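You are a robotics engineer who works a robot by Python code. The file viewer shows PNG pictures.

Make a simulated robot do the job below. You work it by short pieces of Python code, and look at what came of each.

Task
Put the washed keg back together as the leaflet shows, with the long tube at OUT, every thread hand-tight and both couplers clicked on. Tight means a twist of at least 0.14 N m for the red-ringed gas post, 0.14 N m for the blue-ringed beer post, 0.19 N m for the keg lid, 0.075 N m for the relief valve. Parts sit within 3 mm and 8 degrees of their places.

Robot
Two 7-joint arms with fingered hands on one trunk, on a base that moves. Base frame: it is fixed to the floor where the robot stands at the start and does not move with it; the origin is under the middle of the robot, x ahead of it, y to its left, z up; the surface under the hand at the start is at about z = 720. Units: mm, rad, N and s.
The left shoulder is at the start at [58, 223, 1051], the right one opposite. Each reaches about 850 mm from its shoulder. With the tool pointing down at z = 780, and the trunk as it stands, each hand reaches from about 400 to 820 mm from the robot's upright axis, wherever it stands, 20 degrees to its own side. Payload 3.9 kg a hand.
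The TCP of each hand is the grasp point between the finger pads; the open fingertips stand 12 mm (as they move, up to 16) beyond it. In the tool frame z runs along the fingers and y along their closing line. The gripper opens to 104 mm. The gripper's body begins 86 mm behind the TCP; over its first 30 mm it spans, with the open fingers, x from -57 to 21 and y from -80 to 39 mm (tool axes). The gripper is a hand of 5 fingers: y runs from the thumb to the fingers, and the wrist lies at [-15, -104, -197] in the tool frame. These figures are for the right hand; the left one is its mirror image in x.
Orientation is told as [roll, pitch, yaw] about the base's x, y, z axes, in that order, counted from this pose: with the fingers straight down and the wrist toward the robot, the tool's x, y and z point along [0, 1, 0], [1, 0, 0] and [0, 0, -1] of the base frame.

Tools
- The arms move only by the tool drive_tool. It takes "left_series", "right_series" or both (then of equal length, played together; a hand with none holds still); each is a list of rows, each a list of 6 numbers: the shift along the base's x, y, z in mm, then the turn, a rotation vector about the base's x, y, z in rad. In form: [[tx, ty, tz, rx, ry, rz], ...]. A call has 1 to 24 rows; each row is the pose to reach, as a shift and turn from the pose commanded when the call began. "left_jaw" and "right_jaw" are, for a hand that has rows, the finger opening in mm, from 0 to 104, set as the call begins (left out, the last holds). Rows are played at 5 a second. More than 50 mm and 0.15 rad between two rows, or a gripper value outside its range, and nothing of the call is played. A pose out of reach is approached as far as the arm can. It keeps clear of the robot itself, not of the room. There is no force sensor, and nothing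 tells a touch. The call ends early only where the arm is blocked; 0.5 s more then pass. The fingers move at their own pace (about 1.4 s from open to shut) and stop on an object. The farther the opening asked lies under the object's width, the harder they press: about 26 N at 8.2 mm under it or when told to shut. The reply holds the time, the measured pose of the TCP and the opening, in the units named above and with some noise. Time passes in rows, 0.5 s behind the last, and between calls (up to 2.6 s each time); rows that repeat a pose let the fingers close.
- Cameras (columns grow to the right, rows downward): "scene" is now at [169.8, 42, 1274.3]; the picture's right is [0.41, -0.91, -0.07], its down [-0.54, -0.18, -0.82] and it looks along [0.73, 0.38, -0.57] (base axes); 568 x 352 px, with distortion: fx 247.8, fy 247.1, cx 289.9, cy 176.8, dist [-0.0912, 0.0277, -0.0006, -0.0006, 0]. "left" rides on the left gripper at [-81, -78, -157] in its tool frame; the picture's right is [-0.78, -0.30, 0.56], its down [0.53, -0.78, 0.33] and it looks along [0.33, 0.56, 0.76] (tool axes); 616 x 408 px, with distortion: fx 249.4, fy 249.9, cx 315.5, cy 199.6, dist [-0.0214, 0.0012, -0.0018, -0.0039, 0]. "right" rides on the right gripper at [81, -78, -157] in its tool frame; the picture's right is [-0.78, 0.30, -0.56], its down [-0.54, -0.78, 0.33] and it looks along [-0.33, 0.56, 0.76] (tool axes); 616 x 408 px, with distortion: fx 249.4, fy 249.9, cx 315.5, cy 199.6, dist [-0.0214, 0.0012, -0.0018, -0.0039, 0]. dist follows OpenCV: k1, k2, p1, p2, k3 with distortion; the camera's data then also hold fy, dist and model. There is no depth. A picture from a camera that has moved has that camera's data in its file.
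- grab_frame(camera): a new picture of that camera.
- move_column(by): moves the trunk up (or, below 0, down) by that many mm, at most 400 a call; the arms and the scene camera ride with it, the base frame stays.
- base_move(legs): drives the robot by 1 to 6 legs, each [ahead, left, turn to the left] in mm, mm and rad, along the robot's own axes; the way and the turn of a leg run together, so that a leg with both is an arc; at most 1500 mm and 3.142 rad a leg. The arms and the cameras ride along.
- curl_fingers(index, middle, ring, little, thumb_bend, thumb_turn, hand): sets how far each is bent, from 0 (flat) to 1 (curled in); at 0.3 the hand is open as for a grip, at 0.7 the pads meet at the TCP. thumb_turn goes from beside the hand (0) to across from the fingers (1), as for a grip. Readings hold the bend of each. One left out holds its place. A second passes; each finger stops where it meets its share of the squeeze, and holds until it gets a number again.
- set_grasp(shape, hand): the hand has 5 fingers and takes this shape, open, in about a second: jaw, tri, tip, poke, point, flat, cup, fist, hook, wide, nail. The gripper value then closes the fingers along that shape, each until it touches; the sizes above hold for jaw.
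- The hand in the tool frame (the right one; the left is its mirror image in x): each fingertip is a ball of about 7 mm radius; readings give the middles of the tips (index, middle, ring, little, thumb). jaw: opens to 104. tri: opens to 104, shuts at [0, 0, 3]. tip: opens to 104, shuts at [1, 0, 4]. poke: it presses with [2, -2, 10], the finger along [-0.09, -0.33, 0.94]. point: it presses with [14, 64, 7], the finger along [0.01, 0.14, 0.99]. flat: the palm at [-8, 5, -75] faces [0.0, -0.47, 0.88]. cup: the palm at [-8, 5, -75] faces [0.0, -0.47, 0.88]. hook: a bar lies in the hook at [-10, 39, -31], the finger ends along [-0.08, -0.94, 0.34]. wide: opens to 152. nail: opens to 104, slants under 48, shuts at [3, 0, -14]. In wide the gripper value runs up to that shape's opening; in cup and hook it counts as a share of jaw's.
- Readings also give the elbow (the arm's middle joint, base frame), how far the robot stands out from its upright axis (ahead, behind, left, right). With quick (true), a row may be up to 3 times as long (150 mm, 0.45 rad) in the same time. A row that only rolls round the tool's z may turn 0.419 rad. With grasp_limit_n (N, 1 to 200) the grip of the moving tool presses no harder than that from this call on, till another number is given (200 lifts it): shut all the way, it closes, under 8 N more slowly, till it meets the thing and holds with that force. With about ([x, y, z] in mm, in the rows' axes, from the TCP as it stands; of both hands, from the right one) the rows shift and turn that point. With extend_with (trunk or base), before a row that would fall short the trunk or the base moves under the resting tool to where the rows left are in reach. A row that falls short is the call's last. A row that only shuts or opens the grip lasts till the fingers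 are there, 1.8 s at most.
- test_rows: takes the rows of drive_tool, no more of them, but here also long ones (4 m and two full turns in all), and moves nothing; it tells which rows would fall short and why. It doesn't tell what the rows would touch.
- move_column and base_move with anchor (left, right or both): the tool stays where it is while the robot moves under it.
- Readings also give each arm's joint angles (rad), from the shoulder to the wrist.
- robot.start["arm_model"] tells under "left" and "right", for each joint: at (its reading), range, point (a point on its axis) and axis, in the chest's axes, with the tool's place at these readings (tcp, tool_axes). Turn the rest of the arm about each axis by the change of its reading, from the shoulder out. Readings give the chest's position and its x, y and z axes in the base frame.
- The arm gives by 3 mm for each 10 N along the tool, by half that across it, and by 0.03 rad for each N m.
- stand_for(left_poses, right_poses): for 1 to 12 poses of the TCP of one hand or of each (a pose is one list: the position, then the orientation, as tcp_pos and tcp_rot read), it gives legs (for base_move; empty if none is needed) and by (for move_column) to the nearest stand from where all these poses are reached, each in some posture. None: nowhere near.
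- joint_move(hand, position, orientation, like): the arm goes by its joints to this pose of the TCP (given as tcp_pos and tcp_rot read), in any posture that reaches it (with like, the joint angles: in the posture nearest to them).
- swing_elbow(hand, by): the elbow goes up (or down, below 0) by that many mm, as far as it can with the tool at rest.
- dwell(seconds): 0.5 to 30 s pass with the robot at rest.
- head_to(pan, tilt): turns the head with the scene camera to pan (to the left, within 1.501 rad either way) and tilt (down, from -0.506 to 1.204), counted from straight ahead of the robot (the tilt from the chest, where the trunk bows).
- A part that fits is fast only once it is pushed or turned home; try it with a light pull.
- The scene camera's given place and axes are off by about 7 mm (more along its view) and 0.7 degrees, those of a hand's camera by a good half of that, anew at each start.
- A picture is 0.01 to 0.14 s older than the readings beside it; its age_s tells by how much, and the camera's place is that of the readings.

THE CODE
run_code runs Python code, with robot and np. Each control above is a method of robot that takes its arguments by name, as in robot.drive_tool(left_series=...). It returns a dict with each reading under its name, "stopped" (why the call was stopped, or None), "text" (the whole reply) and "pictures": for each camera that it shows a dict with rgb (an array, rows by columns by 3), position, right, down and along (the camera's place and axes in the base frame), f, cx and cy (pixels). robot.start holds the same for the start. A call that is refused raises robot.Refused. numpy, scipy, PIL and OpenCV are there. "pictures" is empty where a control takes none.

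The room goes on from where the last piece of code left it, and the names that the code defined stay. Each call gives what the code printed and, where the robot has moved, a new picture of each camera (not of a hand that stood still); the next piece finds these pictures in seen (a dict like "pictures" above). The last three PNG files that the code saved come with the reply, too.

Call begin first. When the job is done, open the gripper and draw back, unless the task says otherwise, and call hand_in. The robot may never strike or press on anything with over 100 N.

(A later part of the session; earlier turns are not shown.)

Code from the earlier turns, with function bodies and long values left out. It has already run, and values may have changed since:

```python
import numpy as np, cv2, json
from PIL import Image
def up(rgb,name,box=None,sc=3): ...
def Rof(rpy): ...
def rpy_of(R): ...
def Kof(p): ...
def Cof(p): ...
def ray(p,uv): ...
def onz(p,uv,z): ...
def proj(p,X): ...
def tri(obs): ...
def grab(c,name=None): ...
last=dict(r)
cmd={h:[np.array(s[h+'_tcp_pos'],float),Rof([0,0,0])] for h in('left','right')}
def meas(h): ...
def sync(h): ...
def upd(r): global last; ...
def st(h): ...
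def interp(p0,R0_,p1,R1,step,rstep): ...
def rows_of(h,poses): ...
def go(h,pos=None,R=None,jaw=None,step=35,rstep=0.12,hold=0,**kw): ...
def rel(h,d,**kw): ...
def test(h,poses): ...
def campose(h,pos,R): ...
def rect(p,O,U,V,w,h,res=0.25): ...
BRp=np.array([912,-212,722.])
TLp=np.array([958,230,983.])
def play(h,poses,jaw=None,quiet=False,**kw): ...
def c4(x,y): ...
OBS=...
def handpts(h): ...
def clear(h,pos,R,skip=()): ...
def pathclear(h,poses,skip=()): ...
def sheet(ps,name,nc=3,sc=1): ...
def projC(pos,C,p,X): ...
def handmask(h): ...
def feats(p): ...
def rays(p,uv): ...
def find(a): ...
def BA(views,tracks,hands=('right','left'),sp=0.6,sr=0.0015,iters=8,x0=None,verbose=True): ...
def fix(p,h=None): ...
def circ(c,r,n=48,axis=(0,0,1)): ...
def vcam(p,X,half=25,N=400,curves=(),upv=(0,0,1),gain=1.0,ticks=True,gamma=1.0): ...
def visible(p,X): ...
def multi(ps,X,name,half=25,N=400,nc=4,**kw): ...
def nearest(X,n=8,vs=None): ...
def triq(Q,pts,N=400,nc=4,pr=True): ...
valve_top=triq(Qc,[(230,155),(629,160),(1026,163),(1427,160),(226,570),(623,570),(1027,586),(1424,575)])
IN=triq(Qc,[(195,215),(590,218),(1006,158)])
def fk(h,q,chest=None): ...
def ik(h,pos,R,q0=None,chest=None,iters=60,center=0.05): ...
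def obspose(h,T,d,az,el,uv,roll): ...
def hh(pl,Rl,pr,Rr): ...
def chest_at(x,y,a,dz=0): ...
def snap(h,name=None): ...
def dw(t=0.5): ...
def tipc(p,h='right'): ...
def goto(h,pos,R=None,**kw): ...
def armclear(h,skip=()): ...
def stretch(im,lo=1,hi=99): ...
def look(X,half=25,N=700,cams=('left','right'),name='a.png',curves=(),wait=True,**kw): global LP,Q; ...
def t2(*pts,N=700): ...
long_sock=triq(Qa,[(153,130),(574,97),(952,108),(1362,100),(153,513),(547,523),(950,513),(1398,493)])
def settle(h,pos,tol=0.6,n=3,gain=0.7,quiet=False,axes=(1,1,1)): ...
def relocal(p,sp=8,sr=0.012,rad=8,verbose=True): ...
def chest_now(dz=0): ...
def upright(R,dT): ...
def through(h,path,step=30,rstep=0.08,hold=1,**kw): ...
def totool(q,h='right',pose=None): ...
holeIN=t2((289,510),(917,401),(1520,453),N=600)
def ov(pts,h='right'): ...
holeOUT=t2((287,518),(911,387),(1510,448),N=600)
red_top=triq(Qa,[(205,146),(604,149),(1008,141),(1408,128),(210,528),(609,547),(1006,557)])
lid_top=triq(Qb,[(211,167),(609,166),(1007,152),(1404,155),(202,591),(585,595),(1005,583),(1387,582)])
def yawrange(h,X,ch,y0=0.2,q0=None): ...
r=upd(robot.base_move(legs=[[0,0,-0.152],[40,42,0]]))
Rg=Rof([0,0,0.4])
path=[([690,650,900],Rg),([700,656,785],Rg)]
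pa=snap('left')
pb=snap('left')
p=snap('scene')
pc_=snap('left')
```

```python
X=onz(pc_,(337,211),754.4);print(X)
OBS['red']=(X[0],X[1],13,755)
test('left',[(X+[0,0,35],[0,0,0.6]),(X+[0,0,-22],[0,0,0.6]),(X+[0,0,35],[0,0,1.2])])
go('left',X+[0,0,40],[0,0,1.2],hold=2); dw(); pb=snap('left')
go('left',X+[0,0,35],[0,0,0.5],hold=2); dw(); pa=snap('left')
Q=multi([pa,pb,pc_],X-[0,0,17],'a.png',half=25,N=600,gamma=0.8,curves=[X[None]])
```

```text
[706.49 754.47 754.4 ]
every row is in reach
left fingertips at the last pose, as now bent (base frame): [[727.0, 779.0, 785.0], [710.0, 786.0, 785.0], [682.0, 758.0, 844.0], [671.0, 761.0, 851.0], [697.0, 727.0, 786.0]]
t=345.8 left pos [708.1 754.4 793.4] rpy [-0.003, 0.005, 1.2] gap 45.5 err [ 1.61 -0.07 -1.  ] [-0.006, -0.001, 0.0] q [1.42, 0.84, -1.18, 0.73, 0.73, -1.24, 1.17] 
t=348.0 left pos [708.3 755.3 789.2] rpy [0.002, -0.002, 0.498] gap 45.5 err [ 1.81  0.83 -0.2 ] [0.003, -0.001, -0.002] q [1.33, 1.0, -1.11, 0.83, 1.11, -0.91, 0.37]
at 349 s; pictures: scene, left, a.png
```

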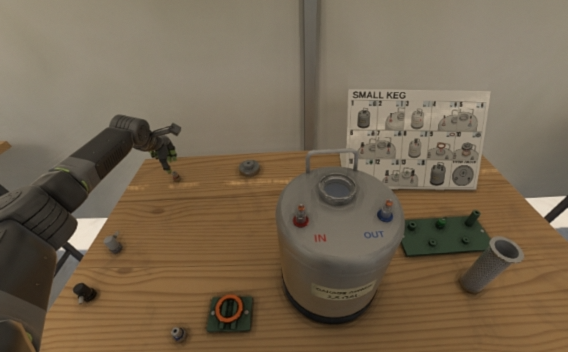

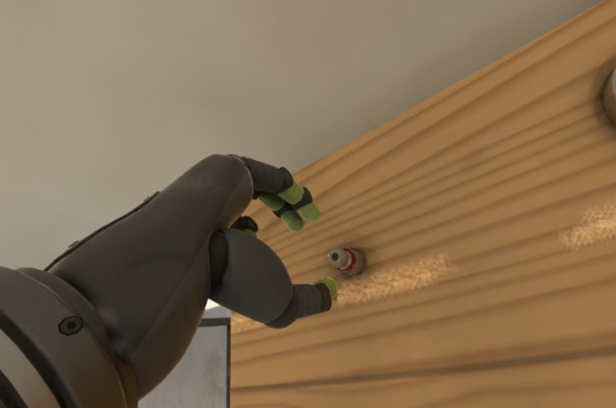

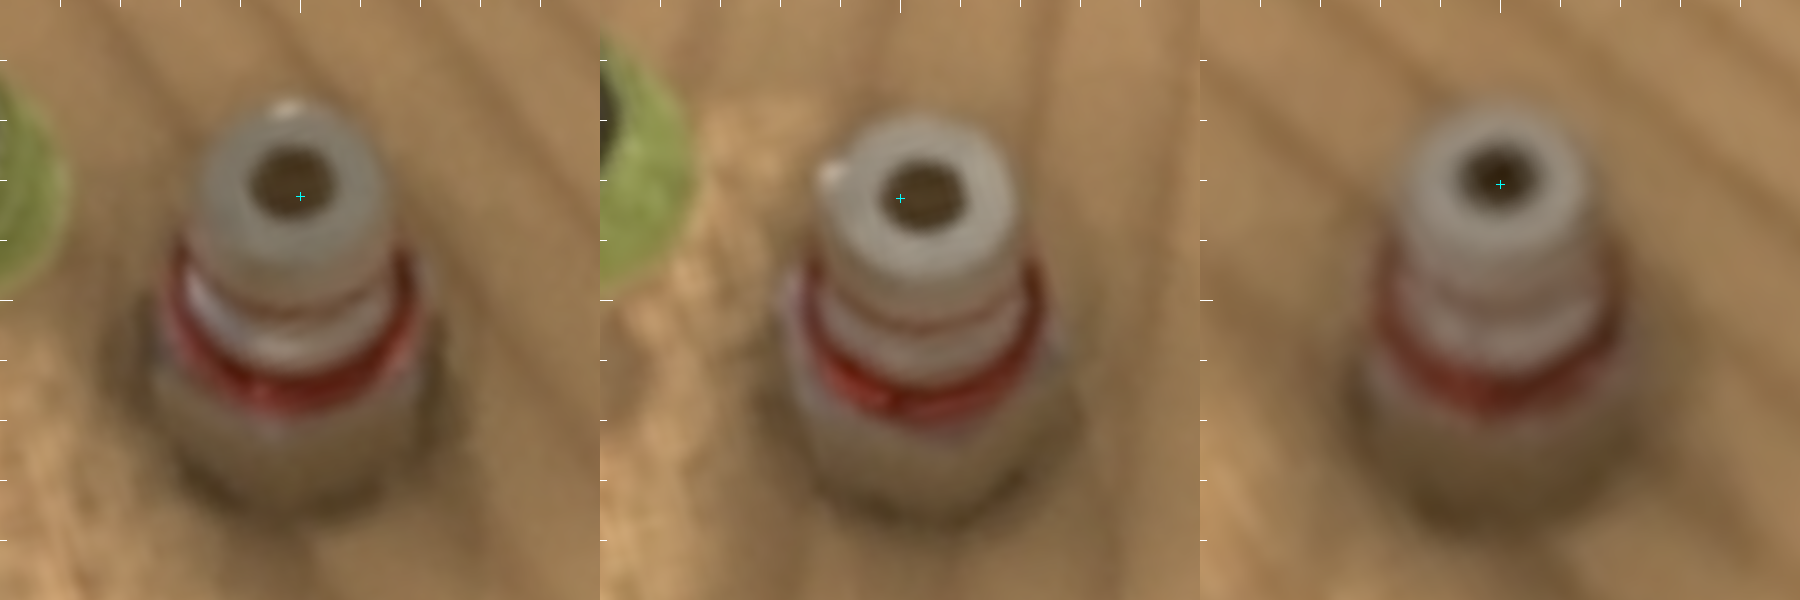

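```python
red_top=t2((292,184),(924,196),(1498,178),N=600)
Rg=Rof([0,0,0.5])
g=np.r_[red_top[:2],747.5]-Rg@np.array([0,1.8,3.3])
goto('left',g+[0,0,15],Rg,step=10,hold=1,jaw=34); settle('left',g+[0,0,15],n=2)
goto('left',g,Rg,step=5,hold=1); settle('left',g,n=2)
dw();p0=snap('left')
go('left',jaw=20,hold=3,grasp_limit_n=10); p1=snap('left');print(last['left_fingertips'])
sheet([vcam(p,red_top-[0,0,8],28,600,curves=[circ(red_top,3.5,24)],gamma=0.7)[0] for p in(p0,p1)],'a.png',2)
```

```text
[707.07 757.18 751.34] [0.61 0.18 0.44]
t=349.8 left pos [706.9 756.  765.9] rpy [0.001, -0.001, 0.5] gap 32.8 err [ 3.02  0.62 -0.2 ] [0.003, -0.001, 0.0] q [1.28, 0.98, -1.11, 0.8, 1.11, -0.86, 0.37] 
settled left [704.4 756.5 766. ] res [-1.09  0.19  0.2 ] [0.001, -0.001, 0.5]
t=352.4 left pos [706.3 756.3 751.5] rpy [0.001, -0.001, 0.5] gap 32.7 err [1.42 1.01 0.6 ] [0.004, -0.001, 0.0] q [1.26, 0.96, -1.1, 0.77, 1.11, -0.83, 0.36] 
settled left [706.4 755.  750.8] res [ 0.91 -1.31  0.  ] [0.002, -0.001, 0.5]
t=355.5 left pos [706.6 754.8 751. ] rpy [0.001, -0.001, 0.5] gap 19.9 err [2.23 0.05 0.17] [0.004, -0.001, 0.0] q [1.26, 0.96, -1.1, 0.78, 1.11, -0.83, 0.37] 
[[-9.5, 17.9, 3.8], [9.2, 17.3, 4.7], [24.9, -6.7, -54.6], [37.6, -7.0, -60.7], [-0.8, -18.8, 3.6]]
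at 356 s; pictures: scene, left, a.png
```

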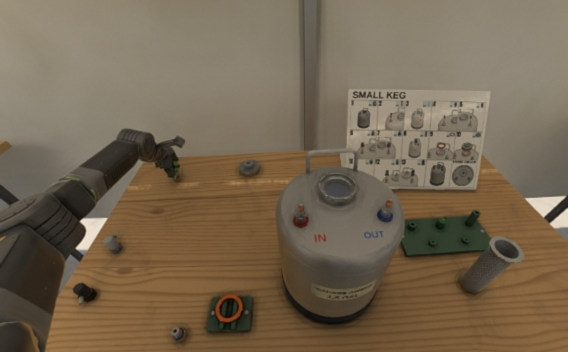

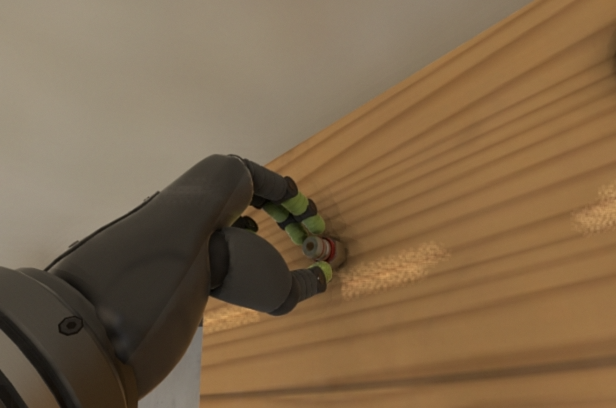

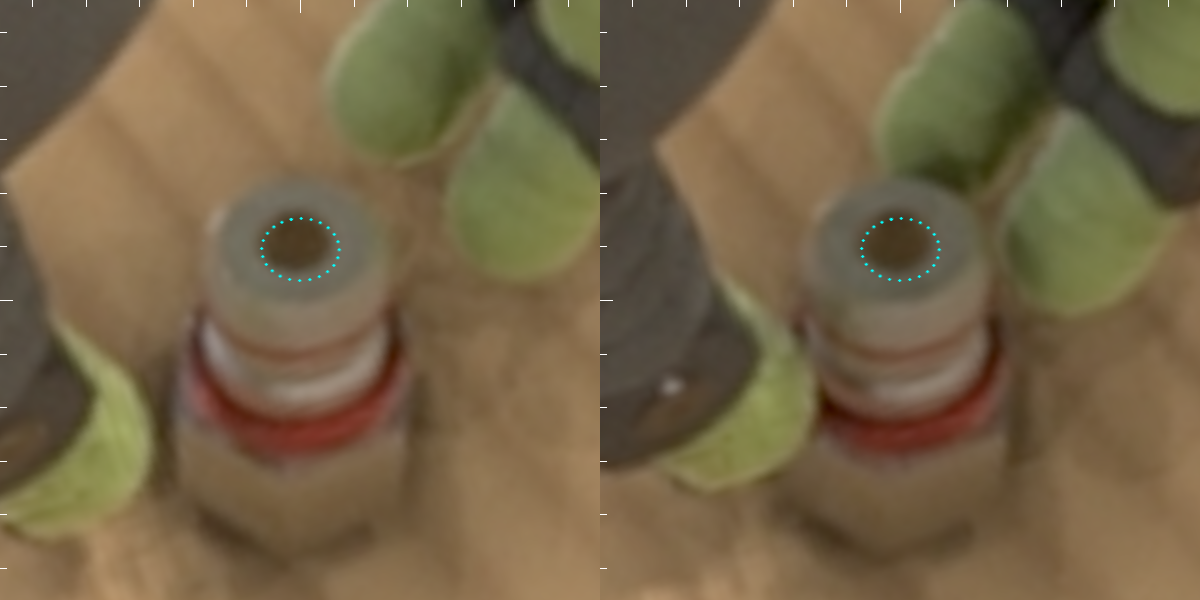

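```python
X=onz(Q[0] if False else vcam(p1,red_top-[0,0,8],28,600)[1],(297,245),754.4);print(X, Rg.T@(X-meas('left')[0]))
rel('left',[-1.2,-0.2,0],hold=1)
go('left',jaw=0,hold=7,grasp_limit_n=10); print(last['left_fingertips'])
dw();p0=snap('left')
rel('left',[0,0,15],step=4,hold=1); dw(1.5); p1=snap('left'); print(last['left_fingertips'])
sheet([vcam(p,p['tcp']-[0,0,8],28,600,gamma=0.7)[0] for p in(p0,p1)],'a.png',2)
```

```text
[706.36 755.41 754.4 ] [ 0.65  0.08 -3.4 ]
t=356.1 left pos [704.6 755.9 750. ] rpy [0.002, -0.001, 0.502] gap 19.9 err [ 1.43  1.35 -0.83] [0.005, -0.001, 0.002] q [1.25, 0.97, -1.1, 0.79, 1.11, -0.83, 0.38] 
t=358.3 left pos [704.9 755.5 749.9] rpy [0.001, -0.001, 0.5] gap 9.5 err [ 1.73  0.95 -0.93] [0.004, -0.001, 0.0] q [1.25, 0.97, -1.1, 0.79, 1.11, -0.83, 0.38] 
[[-9.3, 12.2, 4.4], [9.6, 10.0, 3.3], [24.8, -6.6, -65.2], [36.4, -7.5, -70.3], [0.0, -12.0, 2.9]]
t=360.0 left pos [704.1 756.6 765.7] rpy [0.001, -0.001, 0.5] gap 9.5 err [ 0.93  2.05 -0.13] [0.004, -0.001, 0.0] q [1.27, 0.99, -1.1, 0.82, 1.1, -0.87, 0.39] 
[[-9.3, 12.2, 4.4], [9.6, 10.0, 3.3], [25.0, -4.6, -65.4], [36.4, -4.9, -69.4], [0.0, -12.0, 2.9]]
at 361 s; pictures: scene, left, a.png
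```

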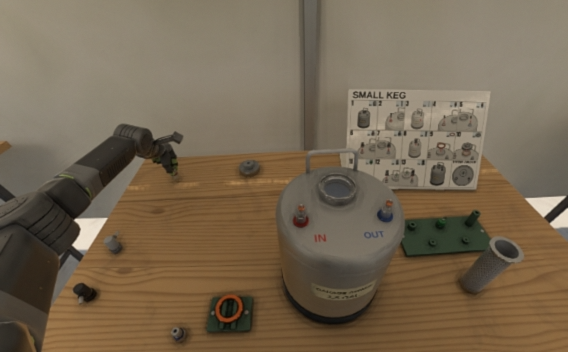

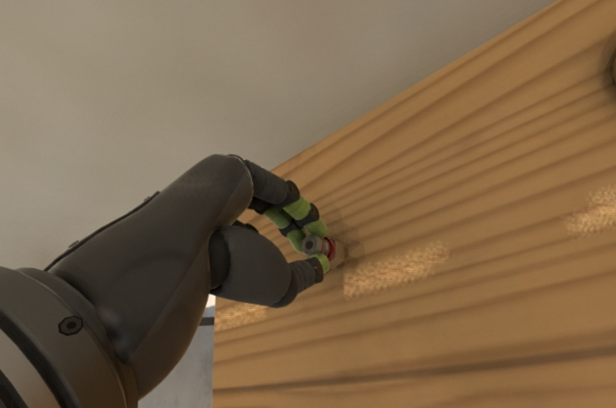

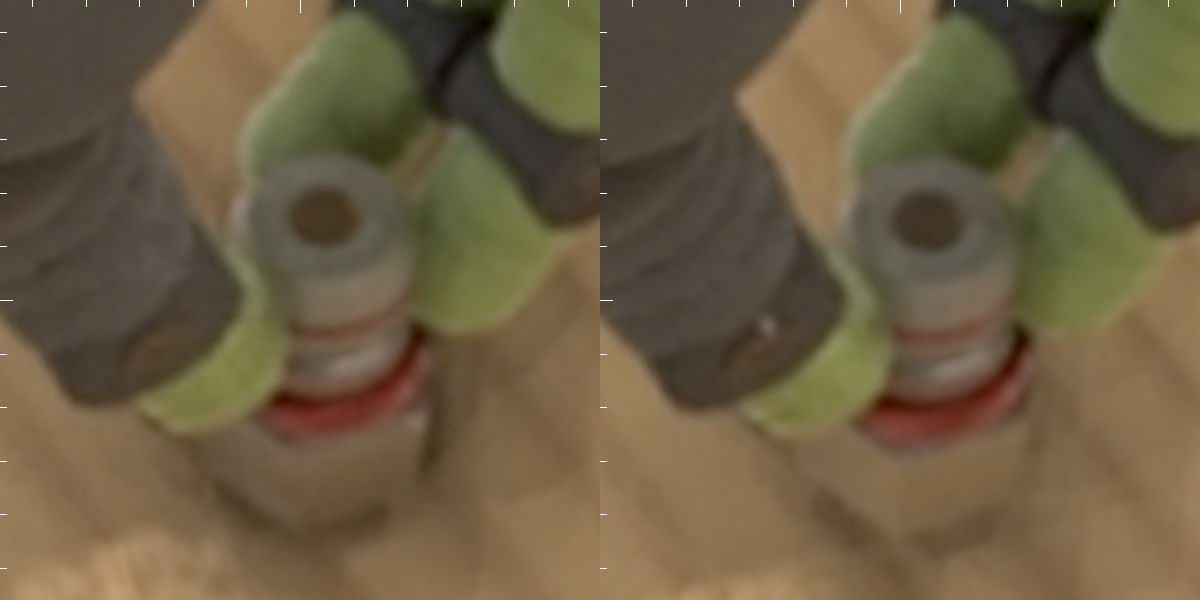

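```python
del OBS['red']
def obs_search(h,T,ds,azs,els,uvs,rolls,other,minc=18,mino=20):
    out=[]
    for d in ds:
     for az in azs:
      for el in els:
       for uv in uvs:
        for roll in rolls:
            pos,R=obspose(h,T,d,az,el,uv,roll);c=clear(h,pos,R)
            if c[0]<minc: continue
            k=min((hh(pos,R,p_,R_) if h=='left' else hh(p_,R_,pos,R)) for p_,R_ in other)
            if k<mino: continue
            q,e,mg,eb=ik(h,pos,R,iters=40)
            if e<3: print(len(out),d,az,el,uv,roll,pos,rpy_of(R),c,round(k),q,round(mg,2),eb); out.append((pos,R))
    return out
oth=[(IN+[0,0,z],Rof([0,0,y])) for z in(15,70) for y in(-1.8,-1.2,-0.6,0,0.5,1.0)]
C=obs_search('right',IN+[0,0,15],(250,290),(-1.5,-1.8),(0.15,),((110,200),(110,250)),(-0.45,-0.2,0.1,0.4),oth)
```

```text
at 361 s; pictures: none, as the robot has not moved
```

```python
oth=[(IN+[0,0,z],Rof([0,0,y])) for z in(15,70) for y in(-1.8,-1.2,-0.6,0,0.4)]
C=obs_search('right',IN+[0,0,15],(260,310),(-0.95,-1.5,-1.8),(0.15,),((110,200),(110,250),(170,130)),(-0.6,-0.3,0.,0.3,0.6),oth,minc=15,mino=10)
```

```text
0 260 -1.8 0.15 (110, 200) -0.6 [ 528.48  127.05 1108.98] [-1.09 -1.    2.16] (45.1, 'popOUT') 18 [ 1.5   1.02 -1.3   2.13 -2.53 -0.29 -2.69] 0.31 [ 311.96 -341.82 1036.33]
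1 260 -1.8 0.15 (110, 250) -0.3 [ 531.85  128.4  1099.  ] [-0.75 -1.25  1.94] (25.6, 'popOUT') 30 [ 1.38  0.98 -1.24  2.08 -2.42 -0.36 -2.59] 0.41 [ 315.97 -334.82 1011.74]
2 260 -1.8 0.15 (170, 130) -0.6 [ 547.08  121.68 1071.4 ] [-0.87 -0.78  1.87] (18.8, 'keg') 18 [ 1.84  1.04 -1.63  2.16 -2.54 -0.11 -2.66] 0.32 [ 308.52 -345.26 1092.38]
3 310 -1.5 0.15 (110, 250) -0.6 [ 538.71  105.68 1129.78] [-1.22 -1.03  2.72] (67.1, 'keg') 40 [ 2.37  0.63 -2.53  1.68  1.09  1.42  0.37] 0.03 [ 352.88 -255.94 1223.37]
4 310 -1.8 0.15 (110, 200) -0.6 [ 517.25   78.91 1116.45] [-1.09 -1.    2.16] (59.9, 'keg') 31 [ 1.64  1.19 -1.44  2.15 -2.52 -0.44 -2.63] 0.34 [ 267.69 -368.8  1062.76]
5 310 -1.8 0.15 (110, 200) -0.3 [ 537.74   69.5  1086.66] [-0.55 -1.16  1.64] (35.2, 'keg') 68 [ 1.54  1.19 -1.4   2.14 -2.41 -0.35 -2.53] 0.38 [ 264.82 -369.48 1049.1 ]
6 310 -1.8 0.15 (110, 200) 0.0 [ 548.41   61.59 1051.74] [ 0.2  -1.14  0.91] (25.7, 'keg') 94 [ 1.4   1.2  -1.33  2.14 -2.3  -0.25 -2.43] 0.37 [ 258.18 -370.81 1032.57]
7 310 -1.8 0.15 (110, 200) 0.3 [ 548.33   55.88 1014.82] [ 0.67 -0.96  0.45] (24.3, 'keg') 111 [ 1.19  1.21 -1.17  2.18 -2.2  -0.12 -2.34] 0.34 [ 246.91 -371.87 1010.38]
8 310 -1.8 0.15 (110, 200) 0.6 [537.49  52.88 979.2 ] [ 0.9  -0.7   0.23] (22.1, 'keg') 118 [ 0.91  1.19 -0.93  2.22 -2.14  0.06 -2.22] 0.29 [ 230.06 -370.67  980.72]
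9 310 -1.8 0.15 (110, 250) -0.3 [ 520.62   80.25 1106.48] [-0.75 -1.25  1.94] (40.3, 'keg') 48 [ 1.52  1.15 -1.39  2.11 -2.4  -0.5  -2.53] 0.41 [ 275.76 -363.85 1044.13]
10 310 -1.8 0.15 (110, 250) 0.0 [ 538.21   71.45 1076.23] [ 0.28 -1.28  0.91] (15.9, 'keg') 87 [ 1.34  1.16 -1.27  2.12 -2.28 -0.39 -2.46] 0.39 [ 267.59 -364.87 1020.96]
at 361 s; pictures: none, as the robot has not moved
```

```python
posR,RR=obspose('right',IN+[0,0,15],290,-1.8,0.15,(110,200),-0.2)
path=[([480,-120,1110],[0,-0.6,0.5]),(posR+[0,-30,25],RR),(posR,RR)]
print(posR,rpy_of(RR),pathclear('right',path)); r=test('right',path)
```

```text
[ 546.94   85.92 1072.45] [-0.3  -1.18  1.39] [(209.4, 'keg'), (51.7, 'keg'), (13.6, 'keg')]
right hand would fall short: row 2 (row 2: joint 7 at its end (1 is at the shoulder); short by 81.0 mm and 0.419 rad; another posture of the arm reaches the last pose; with extend_with the robot looks for a place from which the rows are in reach)
right fingertips at the last pose, as now bent (base frame): [[541.0, 102.0, 1090.0], [557.0, 94.0, 1092.0], [542.0, 27.0, 1089.0], [549.0, 17.0, 1092.0], [546.0, 81.0, 1052.0]]
at 361 s; pictures: scene
```

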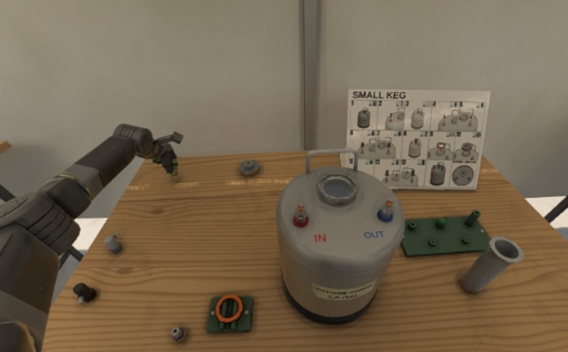

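```python
for roll,az in((-0.2,-1.8),(0.1,-1.8),(0.3,-1.8),(0.3,-2.1),(0,-2.1)):
  posR,RR=obspose('right',IN+[0,0,15],300,az,0.15,(110,200),roll)
  for mid in([0,-1.1,0.2],[0.5,-0.9,0.1]):
    path=[([520,-120,1060],mid),(posR+[0,-30,15],RR),(posR,RR)]
    r=robot.test_rows(right_series=rows_of('right',[(np.array(p,float),Rof(R) if np.size(R)==3 else R) for p,R in path]))
    print(roll,az,mid,posR,rpy_of(RR),clear('right',posR,RR),r['text'].split('\n')[0][:150])
```

```text
-0.2 -1.8 [0, -1.1, 0.2] [ 544.7    76.29 1073.95] [-0.3  -1.18  1.39] (21.3, 'keg') right hand would fall short: row 1, 2, 3 (row 1: joint 4 at its end (1 is at the shoulder); short by 72.0 mm and 0.593 rad; another posture of the arm
-0.2 -1.8 [0.5, -0.9, 0.1] [ 544.7    76.29 1073.95] [-0.3  -1.18  1.39] (21.3, 'keg') every row is in reach
0.1 -1.8 [0, -1.1, 0.2] [ 551.85   69.04 1038.  ] [ 0.39 -1.09  0.72] (16.5, 'keg') right hand would fall short: row 1, 2, 3 (row 1: joint 4 at its end (1 is at the shoulder); short by 72.0 mm and 0.593 rad; another posture of the arm
0.1 -1.8 [0.5, -0.9, 0.1] [ 551.85   69.04 1038.  ] [ 0.39 -1.09  0.72] (16.5, 'keg') every row is in reach
0.3 -1.8 [0, -1.1, 0.2] [ 550.58   65.51 1013.33] [ 0.67 -0.96  0.45] (14.9, 'keg') right hand would fall short: row 1, 2, 3 (row 1: joint 4 at its end (1 is at the shoulder); short by 72.0 mm and 0.593 rad; another posture of the arm
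0.3 -1.8 [0.5, -0.9, 0.1] [ 550.58   65.51 1013.33] [ 0.67 -0.96  0.45] (14.9, 'keg') right hand would fall short: row 2 (row 2: joint 7 at its end (1 is at the shoulder); short by 58.0 mm and 0.175 rad; another posture of the arm reach
0.3 -2.1 [0, -1.1, 0.2] [ 494.29   48.   1013.33] [ 0.67 -0.96  0.15] (27.8, 'keg') right hand would fall short: row 1, 2, 3 (row 1: joint 4 at its end (1 is at the shoulder); short by 72.0 mm and 0.593 rad; the last pose is in reach 
0.3 -2.1 [0.5, -0.9, 0.1] [ 494.29   48.   1013.33] [ 0.67 -0.96  0.15] (27.8, 'keg') right hand would fall short: row 2, 3 (row 2: joint 3, 4, 5 at its end (1 is at the shoulder); short by 73.0 mm and 0.105 rad; the last pose is in rea
0 -2.1 [0, -1.1, 0.2] [ 496.06   53.43 1050.25] [ 0.2  -1.14  0.61] (27.8, 'keg') right hand would fall short: row 1, 2, 3 (row 1: joint 4 at its end (1 is at the shoulder); short by 72.0 mm and 0.593 rad; the last pose is in reach 
0 -2.1 [0.5, -0.9, 0.1] [ 496.06   53.43 1050.25] [ 0.2  -1.14  0.61] (27.8, 'keg') right hand would fall short: row 2, 3 (row 2: joint 4, 7 at its end (1 is at the shoulder); short by 38.0 mm and 0.087 rad; the last pose is in reach
at 361 s; pictures: scene
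```

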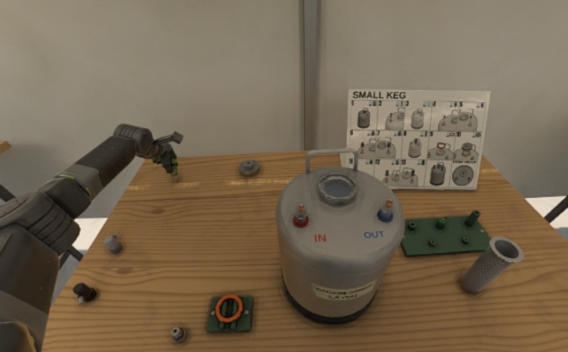

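```python
posR,RR=obspose('right',IN+[0,0,15],300,-1.8,0.15,(110,200),-0.2)
path=[([520,-120,1060],[0.5,-0.9,0.1]),(posR+[0,-30,15],RR),(posR,RR)]
print(pathclear('right',path))
for p_,R_ in path:
    if not go('right',p_,R_,rstep=0.1): break
Ri=Rof([0,0,0.0])
path=[([690,740,900],Rg),([560,470,1080],Rof([0,0,0.2])),(holeIN+[-2,0,85],Ri),(holeIN+[-2,0,66],Ri)]
print(pathclear('left',path)); test('left',path)
through('left',path,hold=2)
look(holeIN+[0,0,35],half=45,N=600,cams=('right','left','scene')); print(last['left_fingertips'])
```

```text
[(141.8, 'filter'), (53.9, 'keg'), (21.3, 'keg')]
t=364.1 right pos [ 517.  -118.8 1058.3] rpy [0.501, -0.901, 0.097] gap 28.3 err [-3.   1.2 -1.7] [0.001, -0.001, -0.002] q [2.12, 1.82, -1.88, 2.4, -2.36, 0.14, -2.05] 
t=367.0 right pos [ 544.6   49.3 1085.8] rpy [-0.306, -1.181, 1.398] gap 28.3 err [-0.1   3.01 -3.15] [-0.001, -0.004, -0.002] q [2.23, 1.18, -2.22, 2.12, -2.0, -0.58, -2.74] 
t=368.5 right pos [ 544.3   78.2 1076. ] rpy [-0.302, -1.183, 1.394] gap 28.3 err [-0.4   1.91  2.05] [0.001, -0.002, -0.002] q [2.1, 1.13, -2.09, 2.15, -1.86, -0.53, -2.92] 
[(41.3, 'table'), (168.0, 'keg'), (56.1, 'handle1'), (43.1, 'keg')]
every row is in reach
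left fingertips at the last pose, as now bent (base frame): [[477.0, 233.0, 1053.0], [475.0, 252.0, 1053.0], [460.0, 267.0, 1123.0], [460.0, 279.0, 1127.0], [453.0, 242.0, 1054.0]]
t=376.3 left pos [ 464.   239.8 1060. ] rpy [0.001, 0.004, -0.004] gap 6.5 err [ 0.09 -1.32  2.92] [0.001, 0.004, -0.004] q [2.21, 0.65, -1.37, 2.22, 1.55, -1.73, 1.56] 
[[-9.3, 12.2, 4.4], [8.9, 8.8, 4.0], [25.0, -4.6, -65.4], [36.4, -4.9, -69.4], [-1.0, -11.5, 2.4]]
at 377 s; pictures: scene, right, left, a.png
```

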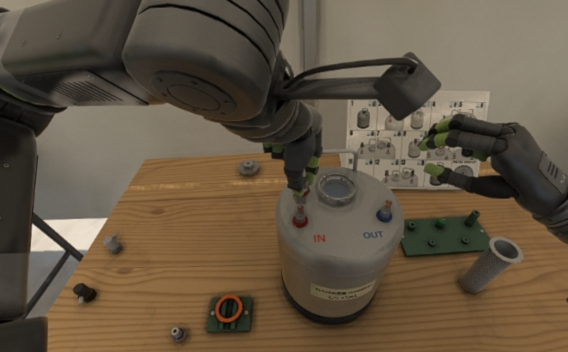

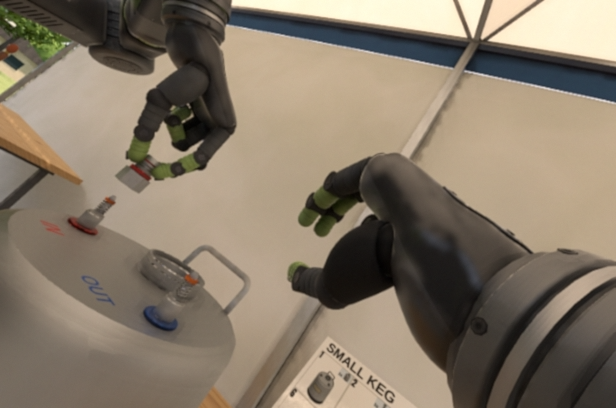

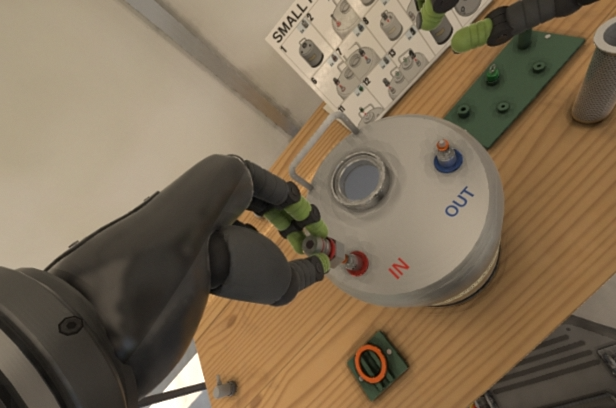

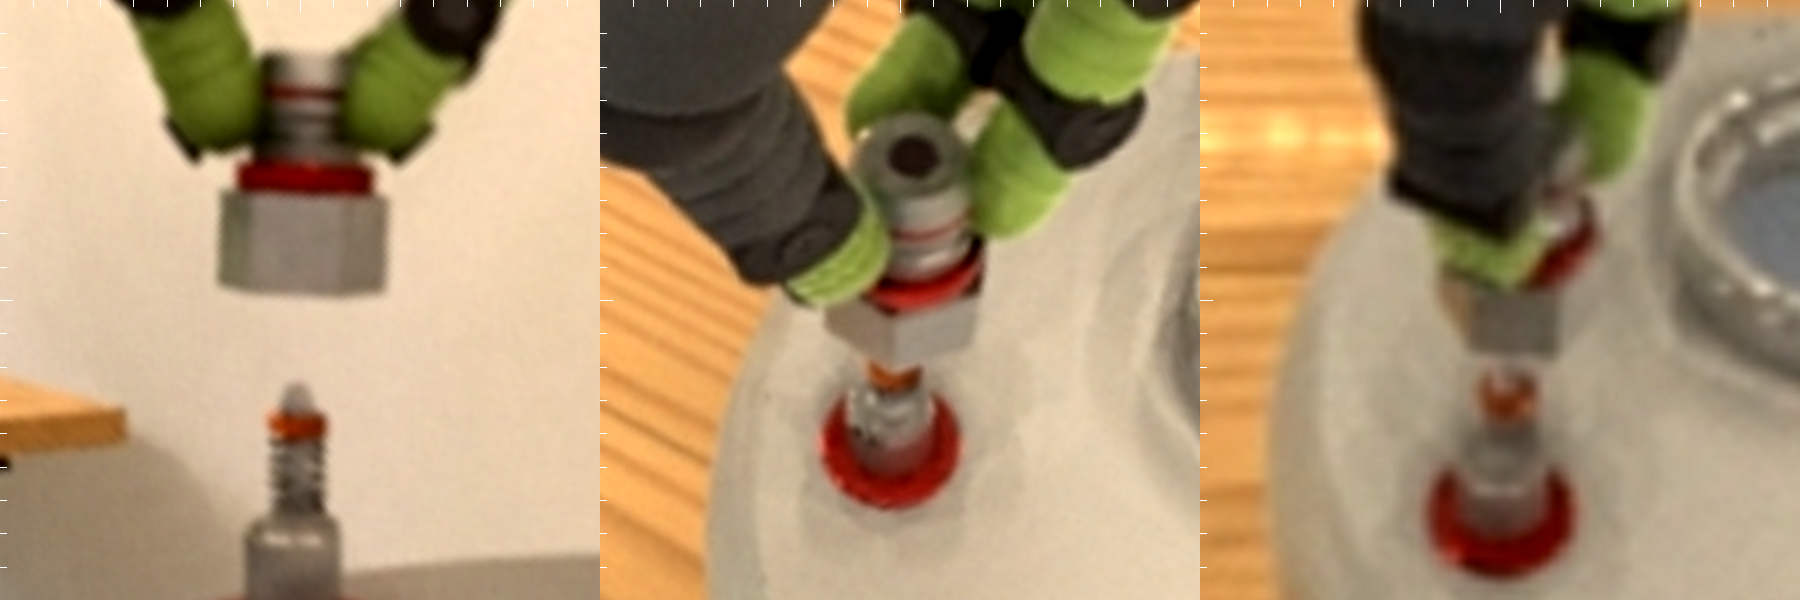

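```python
QA=[totool(q,'left') for q in Q]
print([l for l in last['text'].split('\n') if 'allow' in l])
r=test('left',[(cmd['left'][0],[0,0,0.9]),(cmd['left'][0]-[0,0,45],[0,0,0.9]),(cmd['left'][0]-[0,0,48],[0,0,0]),(cmd['left'][0]-[0,0,50],[0,0,-0.9]),(cmd['left'][0]-[0,0,52],[0,0,-1.8])])
print(hh(cmd['left'][0]-[0,0,50],Rof([0,0,0.9]),*meas('right')))
go('left',None,[0,0,0.85],rstep=0.1,hold=2)
look(holeIN+[0,0,35],half=45,N=600,cams=('right','left','scene')); print(last['left_fingertips'])
QB=[totool(q,'left') for q in Q]
```

```text
[]
every row is in reach
left fingertips at the last pose, as now bent (base frame): [[453.0, 232.0, 1001.0], [472.0, 231.0, 1001.0], [490.0, 241.0, 1071.0], [502.0, 238.0, 1075.0], [467.0, 254.0, 1002.0]]
29.435571207613364
t=379.4 left pos [ 465.9  240.2 1057.2] rpy [0.003, 0.0, 0.85] gap 7.2 err [ 1.99 -0.92  0.12] [0.002, 0.002, 0.0] q [2.58, 0.35, -1.83, 2.01, 1.89, -1.79, 2.31] 
[[-8.5, 10.8, 5.0], [9.3, 10.0, 3.9], [25.0, -4.6, -65.4], [36.4, -4.9, -69.4], [1.4, -10.7, 1.6]]
at 380 s; pictures: scene, left, a.png
```

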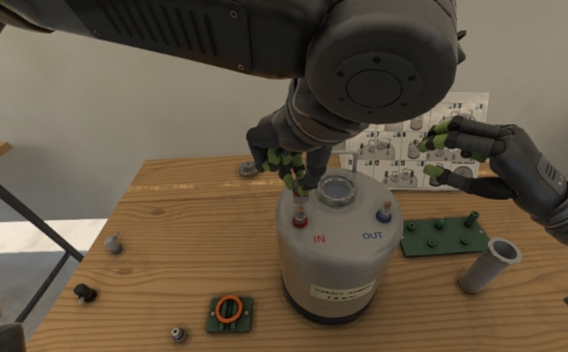

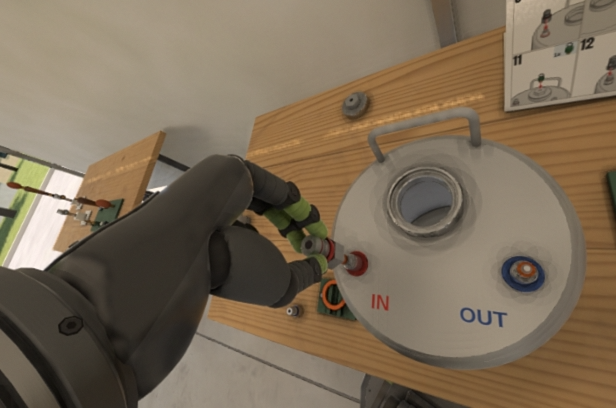

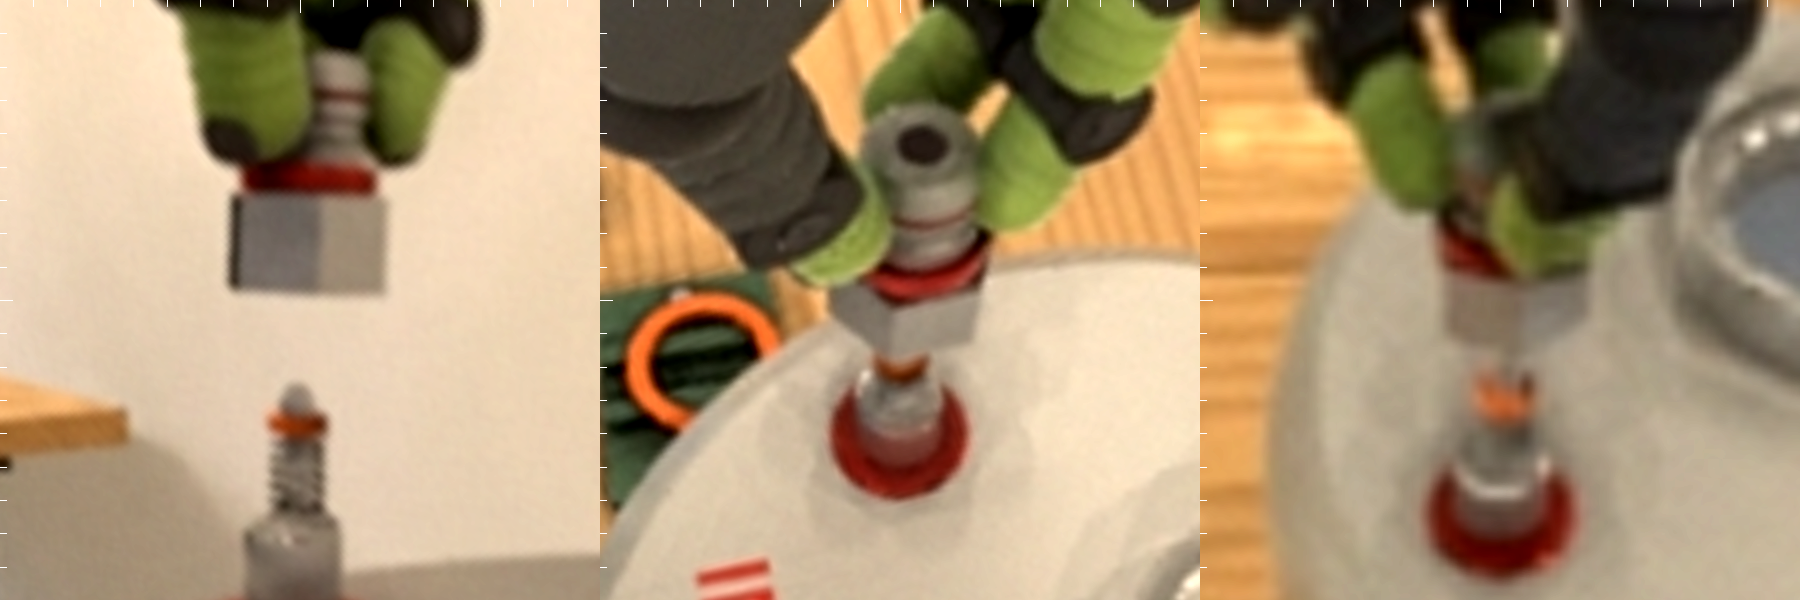

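```python
botT,e=tri([(QA[0],(302,289)),(QB[0],(306,291)),(QB[2],(316,322))]);print(botT,e)
dT=np.array([0.037,-0.02,1]);dT/=np.linalg.norm(dT)
tp,Rm=meas('left');Ru=upright(Rm,dT)
bot=tp+Rm@botT;print(bot,bot-holeIN)
tgt=bot+[-1.55,1.93,-9]
goto('left',tgt-Ru@botT,Ru,step=3,rstep=0.02,hold=2)
look(holeIN+[0,0,20],half=35,N=600,cams=('right','left','scene')); print(last['left_fingertips'])
```

```text
[-0.81 -0.33 31.69] [2.04 2.24 2.88]
[ 466.38  239.53 1025.3 ] [ 0.47 -1.59 34.23]
t=381.3 left pos [ 461.9  241.5 1047.6] rpy [-0.036, -0.02, 0.851] gap 6.8 err [ 0.95 -1.86 -0.42] [0.001, 0.004, 0.001] q [2.59, 0.36, -1.83, 2.08, 1.86, -1.76, 2.38] 
[[-8.5, 10.8, 5.0], [9.5, 8.5, 2.8], [25.0, -4.6, -65.4], [36.4, -4.9, -69.4], [-0.2, -12.5, 3.3]]
at 382 s; pictures: scene, left, a.png
```

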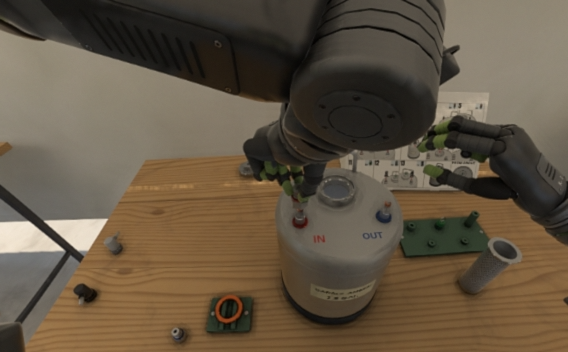

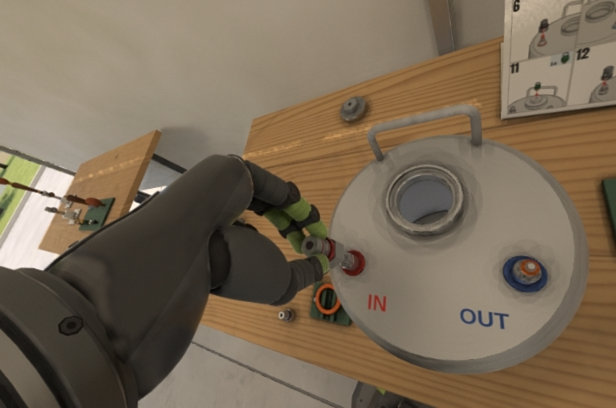

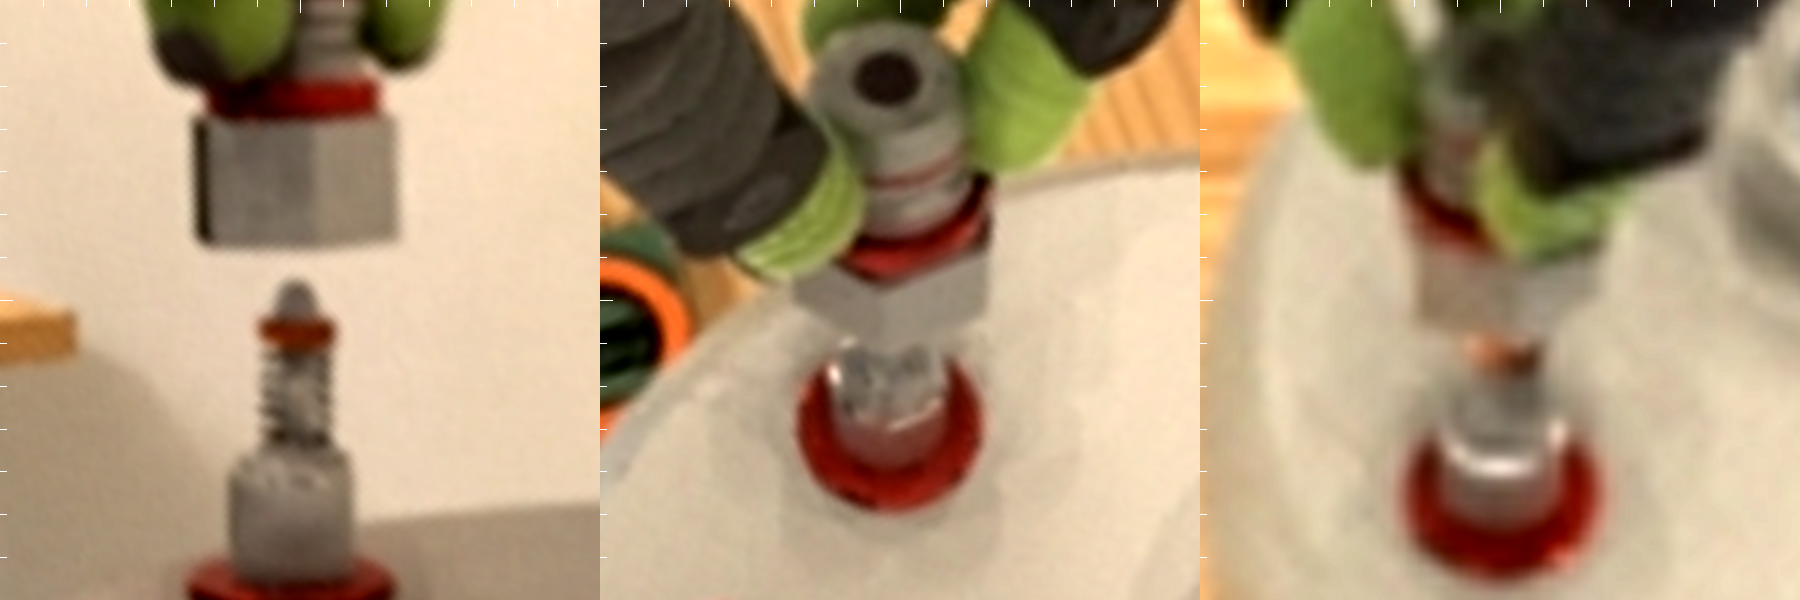

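```python
rel('left',[-0.5,0.6,-10],step=2.5)
rel('left',[0,0,-11],step=2.5,hold=2)
look(holeIN+[0,0,8],half=28,N=600,cams=('right','left','scene')); print(last['left_fingertips'])
```

```text
t=383.1 left pos [ 461.2  243.  1037.8] rpy [-0.038, -0.018, 0.849] gap 7.8 err [ 0.75 -0.96 -0.22] [-0.002, 0.004, -0.001] q [2.57, 0.36, -1.84, 2.1, 1.84, -1.75, 2.4] 
t=384.6 left pos [ 461.7  243.  1027.1] rpy [-0.036, -0.019, 0.851] gap 7.3 err [ 1.25 -0.96  0.08] [0.0, 0.005, 0.001] q [2.55, 0.36, -1.85, 2.12, 1.83, -1.73, 2.43] 
[[-8.8, 12.2, 4.1], [8.1, 10.4, 3.0], [25.0, -4.6, -65.4], [36.4, -4.9, -69.4], [0.1, -12.3, 3.5]]
at 385 s; pictures: scene, left, a.png
```

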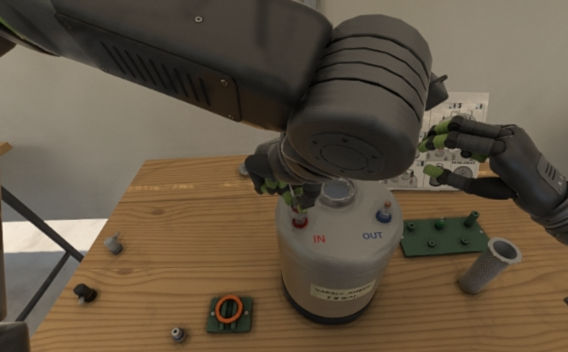

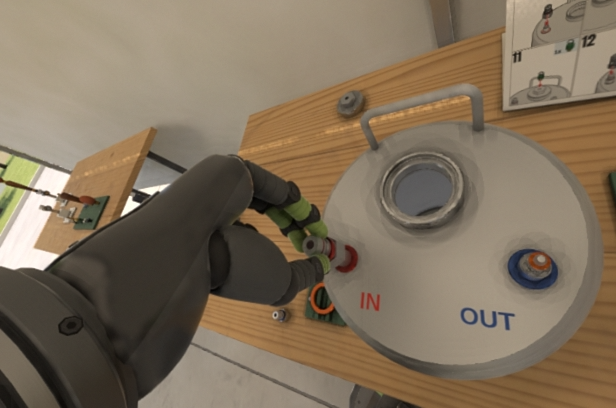

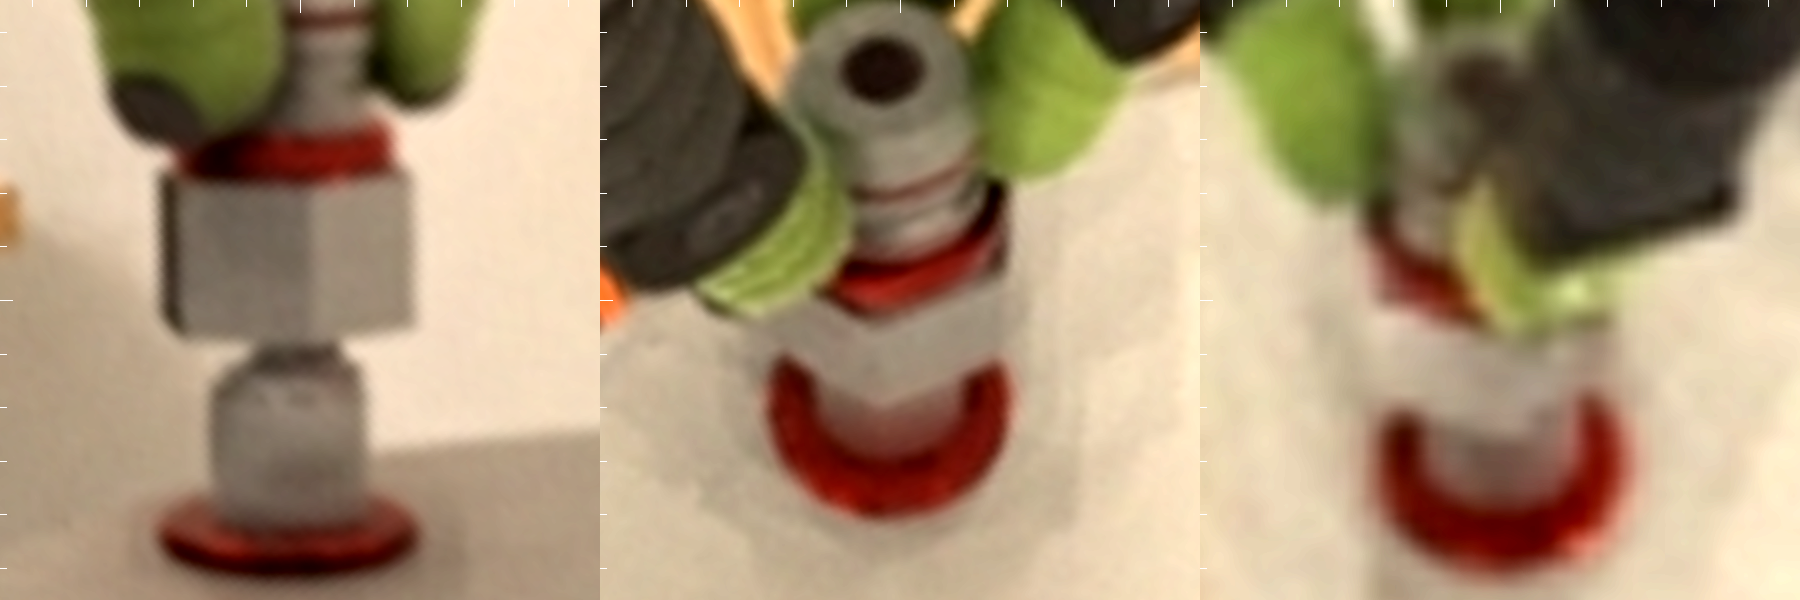

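```python
ims=[]
for i in range(3):
    rel('left',[0,0,-4],step=1.5,hold=2); dw()
    ims.append(stretch(vcam(snap('right'),holeIN+[0,0,4],28,600)[0]))
    if (meas('left')[0]-cmd['left'][0])[2]>2.0: break
sheet(ims,'a.png',3); print(last['left_fingertips'])
```

```text
t=386.2 left pos [ 461.   244.4 1024.7] rpy [-0.037, -0.018, 0.85] gap 7.3 err [0.55 0.44 1.68] [-0.001, 0.005, -0.0] q [2.57, 0.35, -1.87, 2.12, 1.83, -1.72, 2.43] 
t=387.8 left pos [ 460.6  244.3 1021.5] rpy [-0.041, -0.019, 0.85] gap 7.9 err [0.15 0.34 2.48] [-0.003, 0.001, -0.0] q [2.56, 0.35, -1.87, 2.13, 1.83, -1.71, 2.44] 
[[-8.8, 12.2, 4.1], [9.1, 9.3, 3.9], [25.0, -4.6, -65.4], [36.4, -4.9, -69.4], [-1.1, -11.3, 3.0]]
at 389 s; pictures: scene, left, a.png
```

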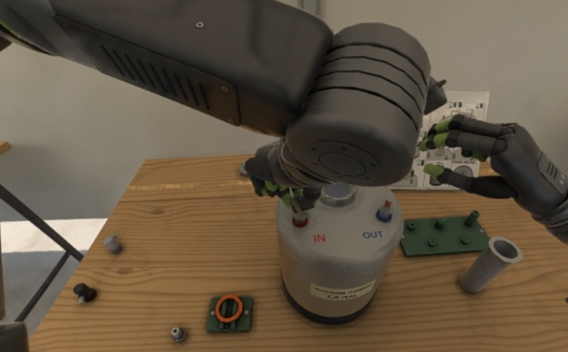

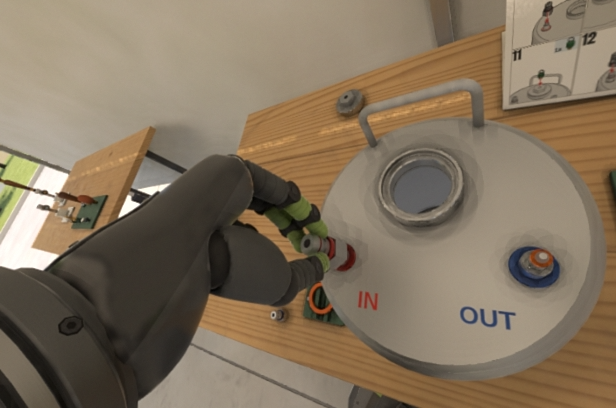

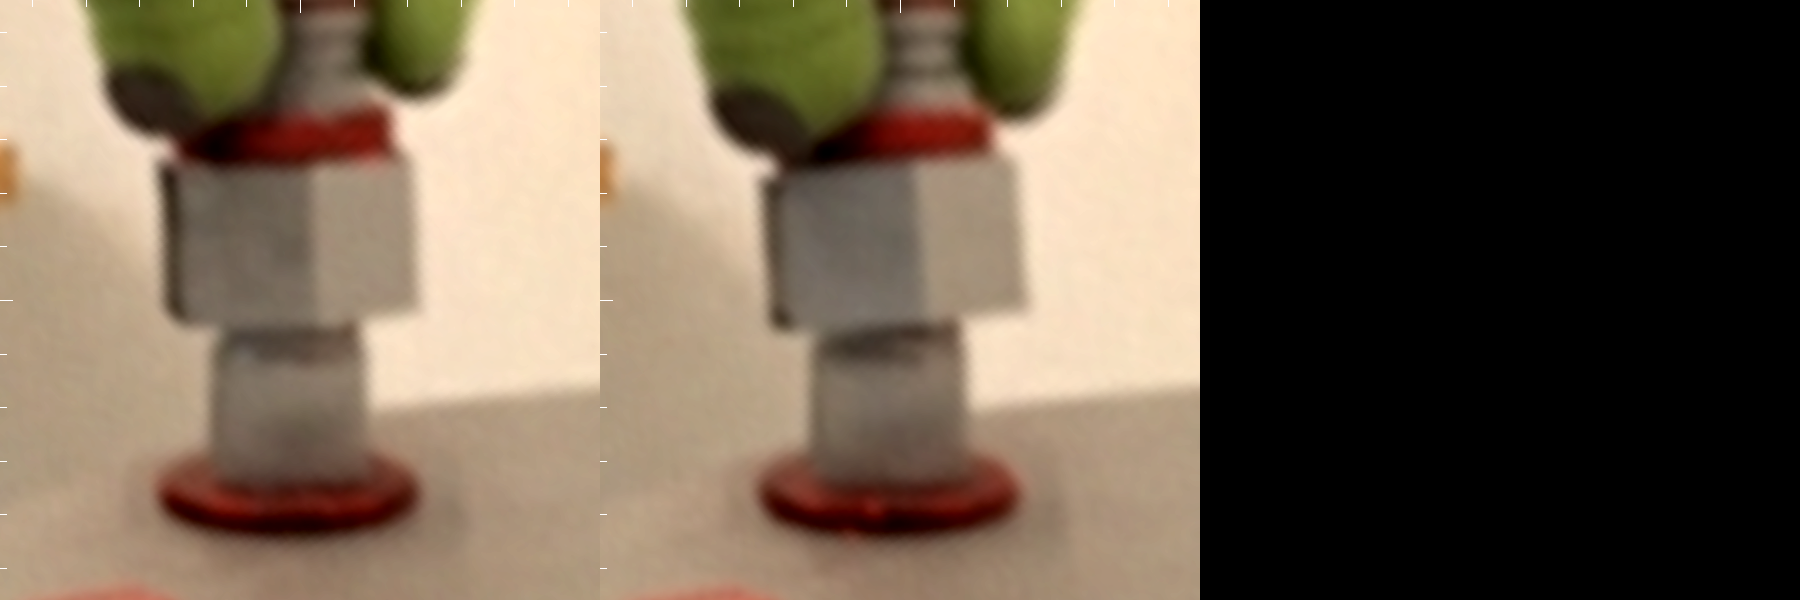

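```python
rel('left',[0,0,6],step=2,hold=2)
look(holeIN+[0,0,14],half=32,N=600,cams=('right','left','scene')); print(last['left_fingertips'])
```

```text
t=392.0 left pos [ 461.7  243.4 1025.2] rpy [-0.037, -0.016, 0.85] gap 8.2 err [ 1.25 -0.56  0.18] [-0.003, 0.006, -0.0] q [2.57, 0.35, -1.87, 2.12, 1.83, -1.72, 2.43] 
[[-9.1, 11.1, 4.1], [9.4, 8.2, 4.0], [25.0, -4.6, -65.4], [36.4, -4.9, -69.4], [0.2, -11.7, 3.4]]
at 393 s; pictures: scene, left, a.png
```

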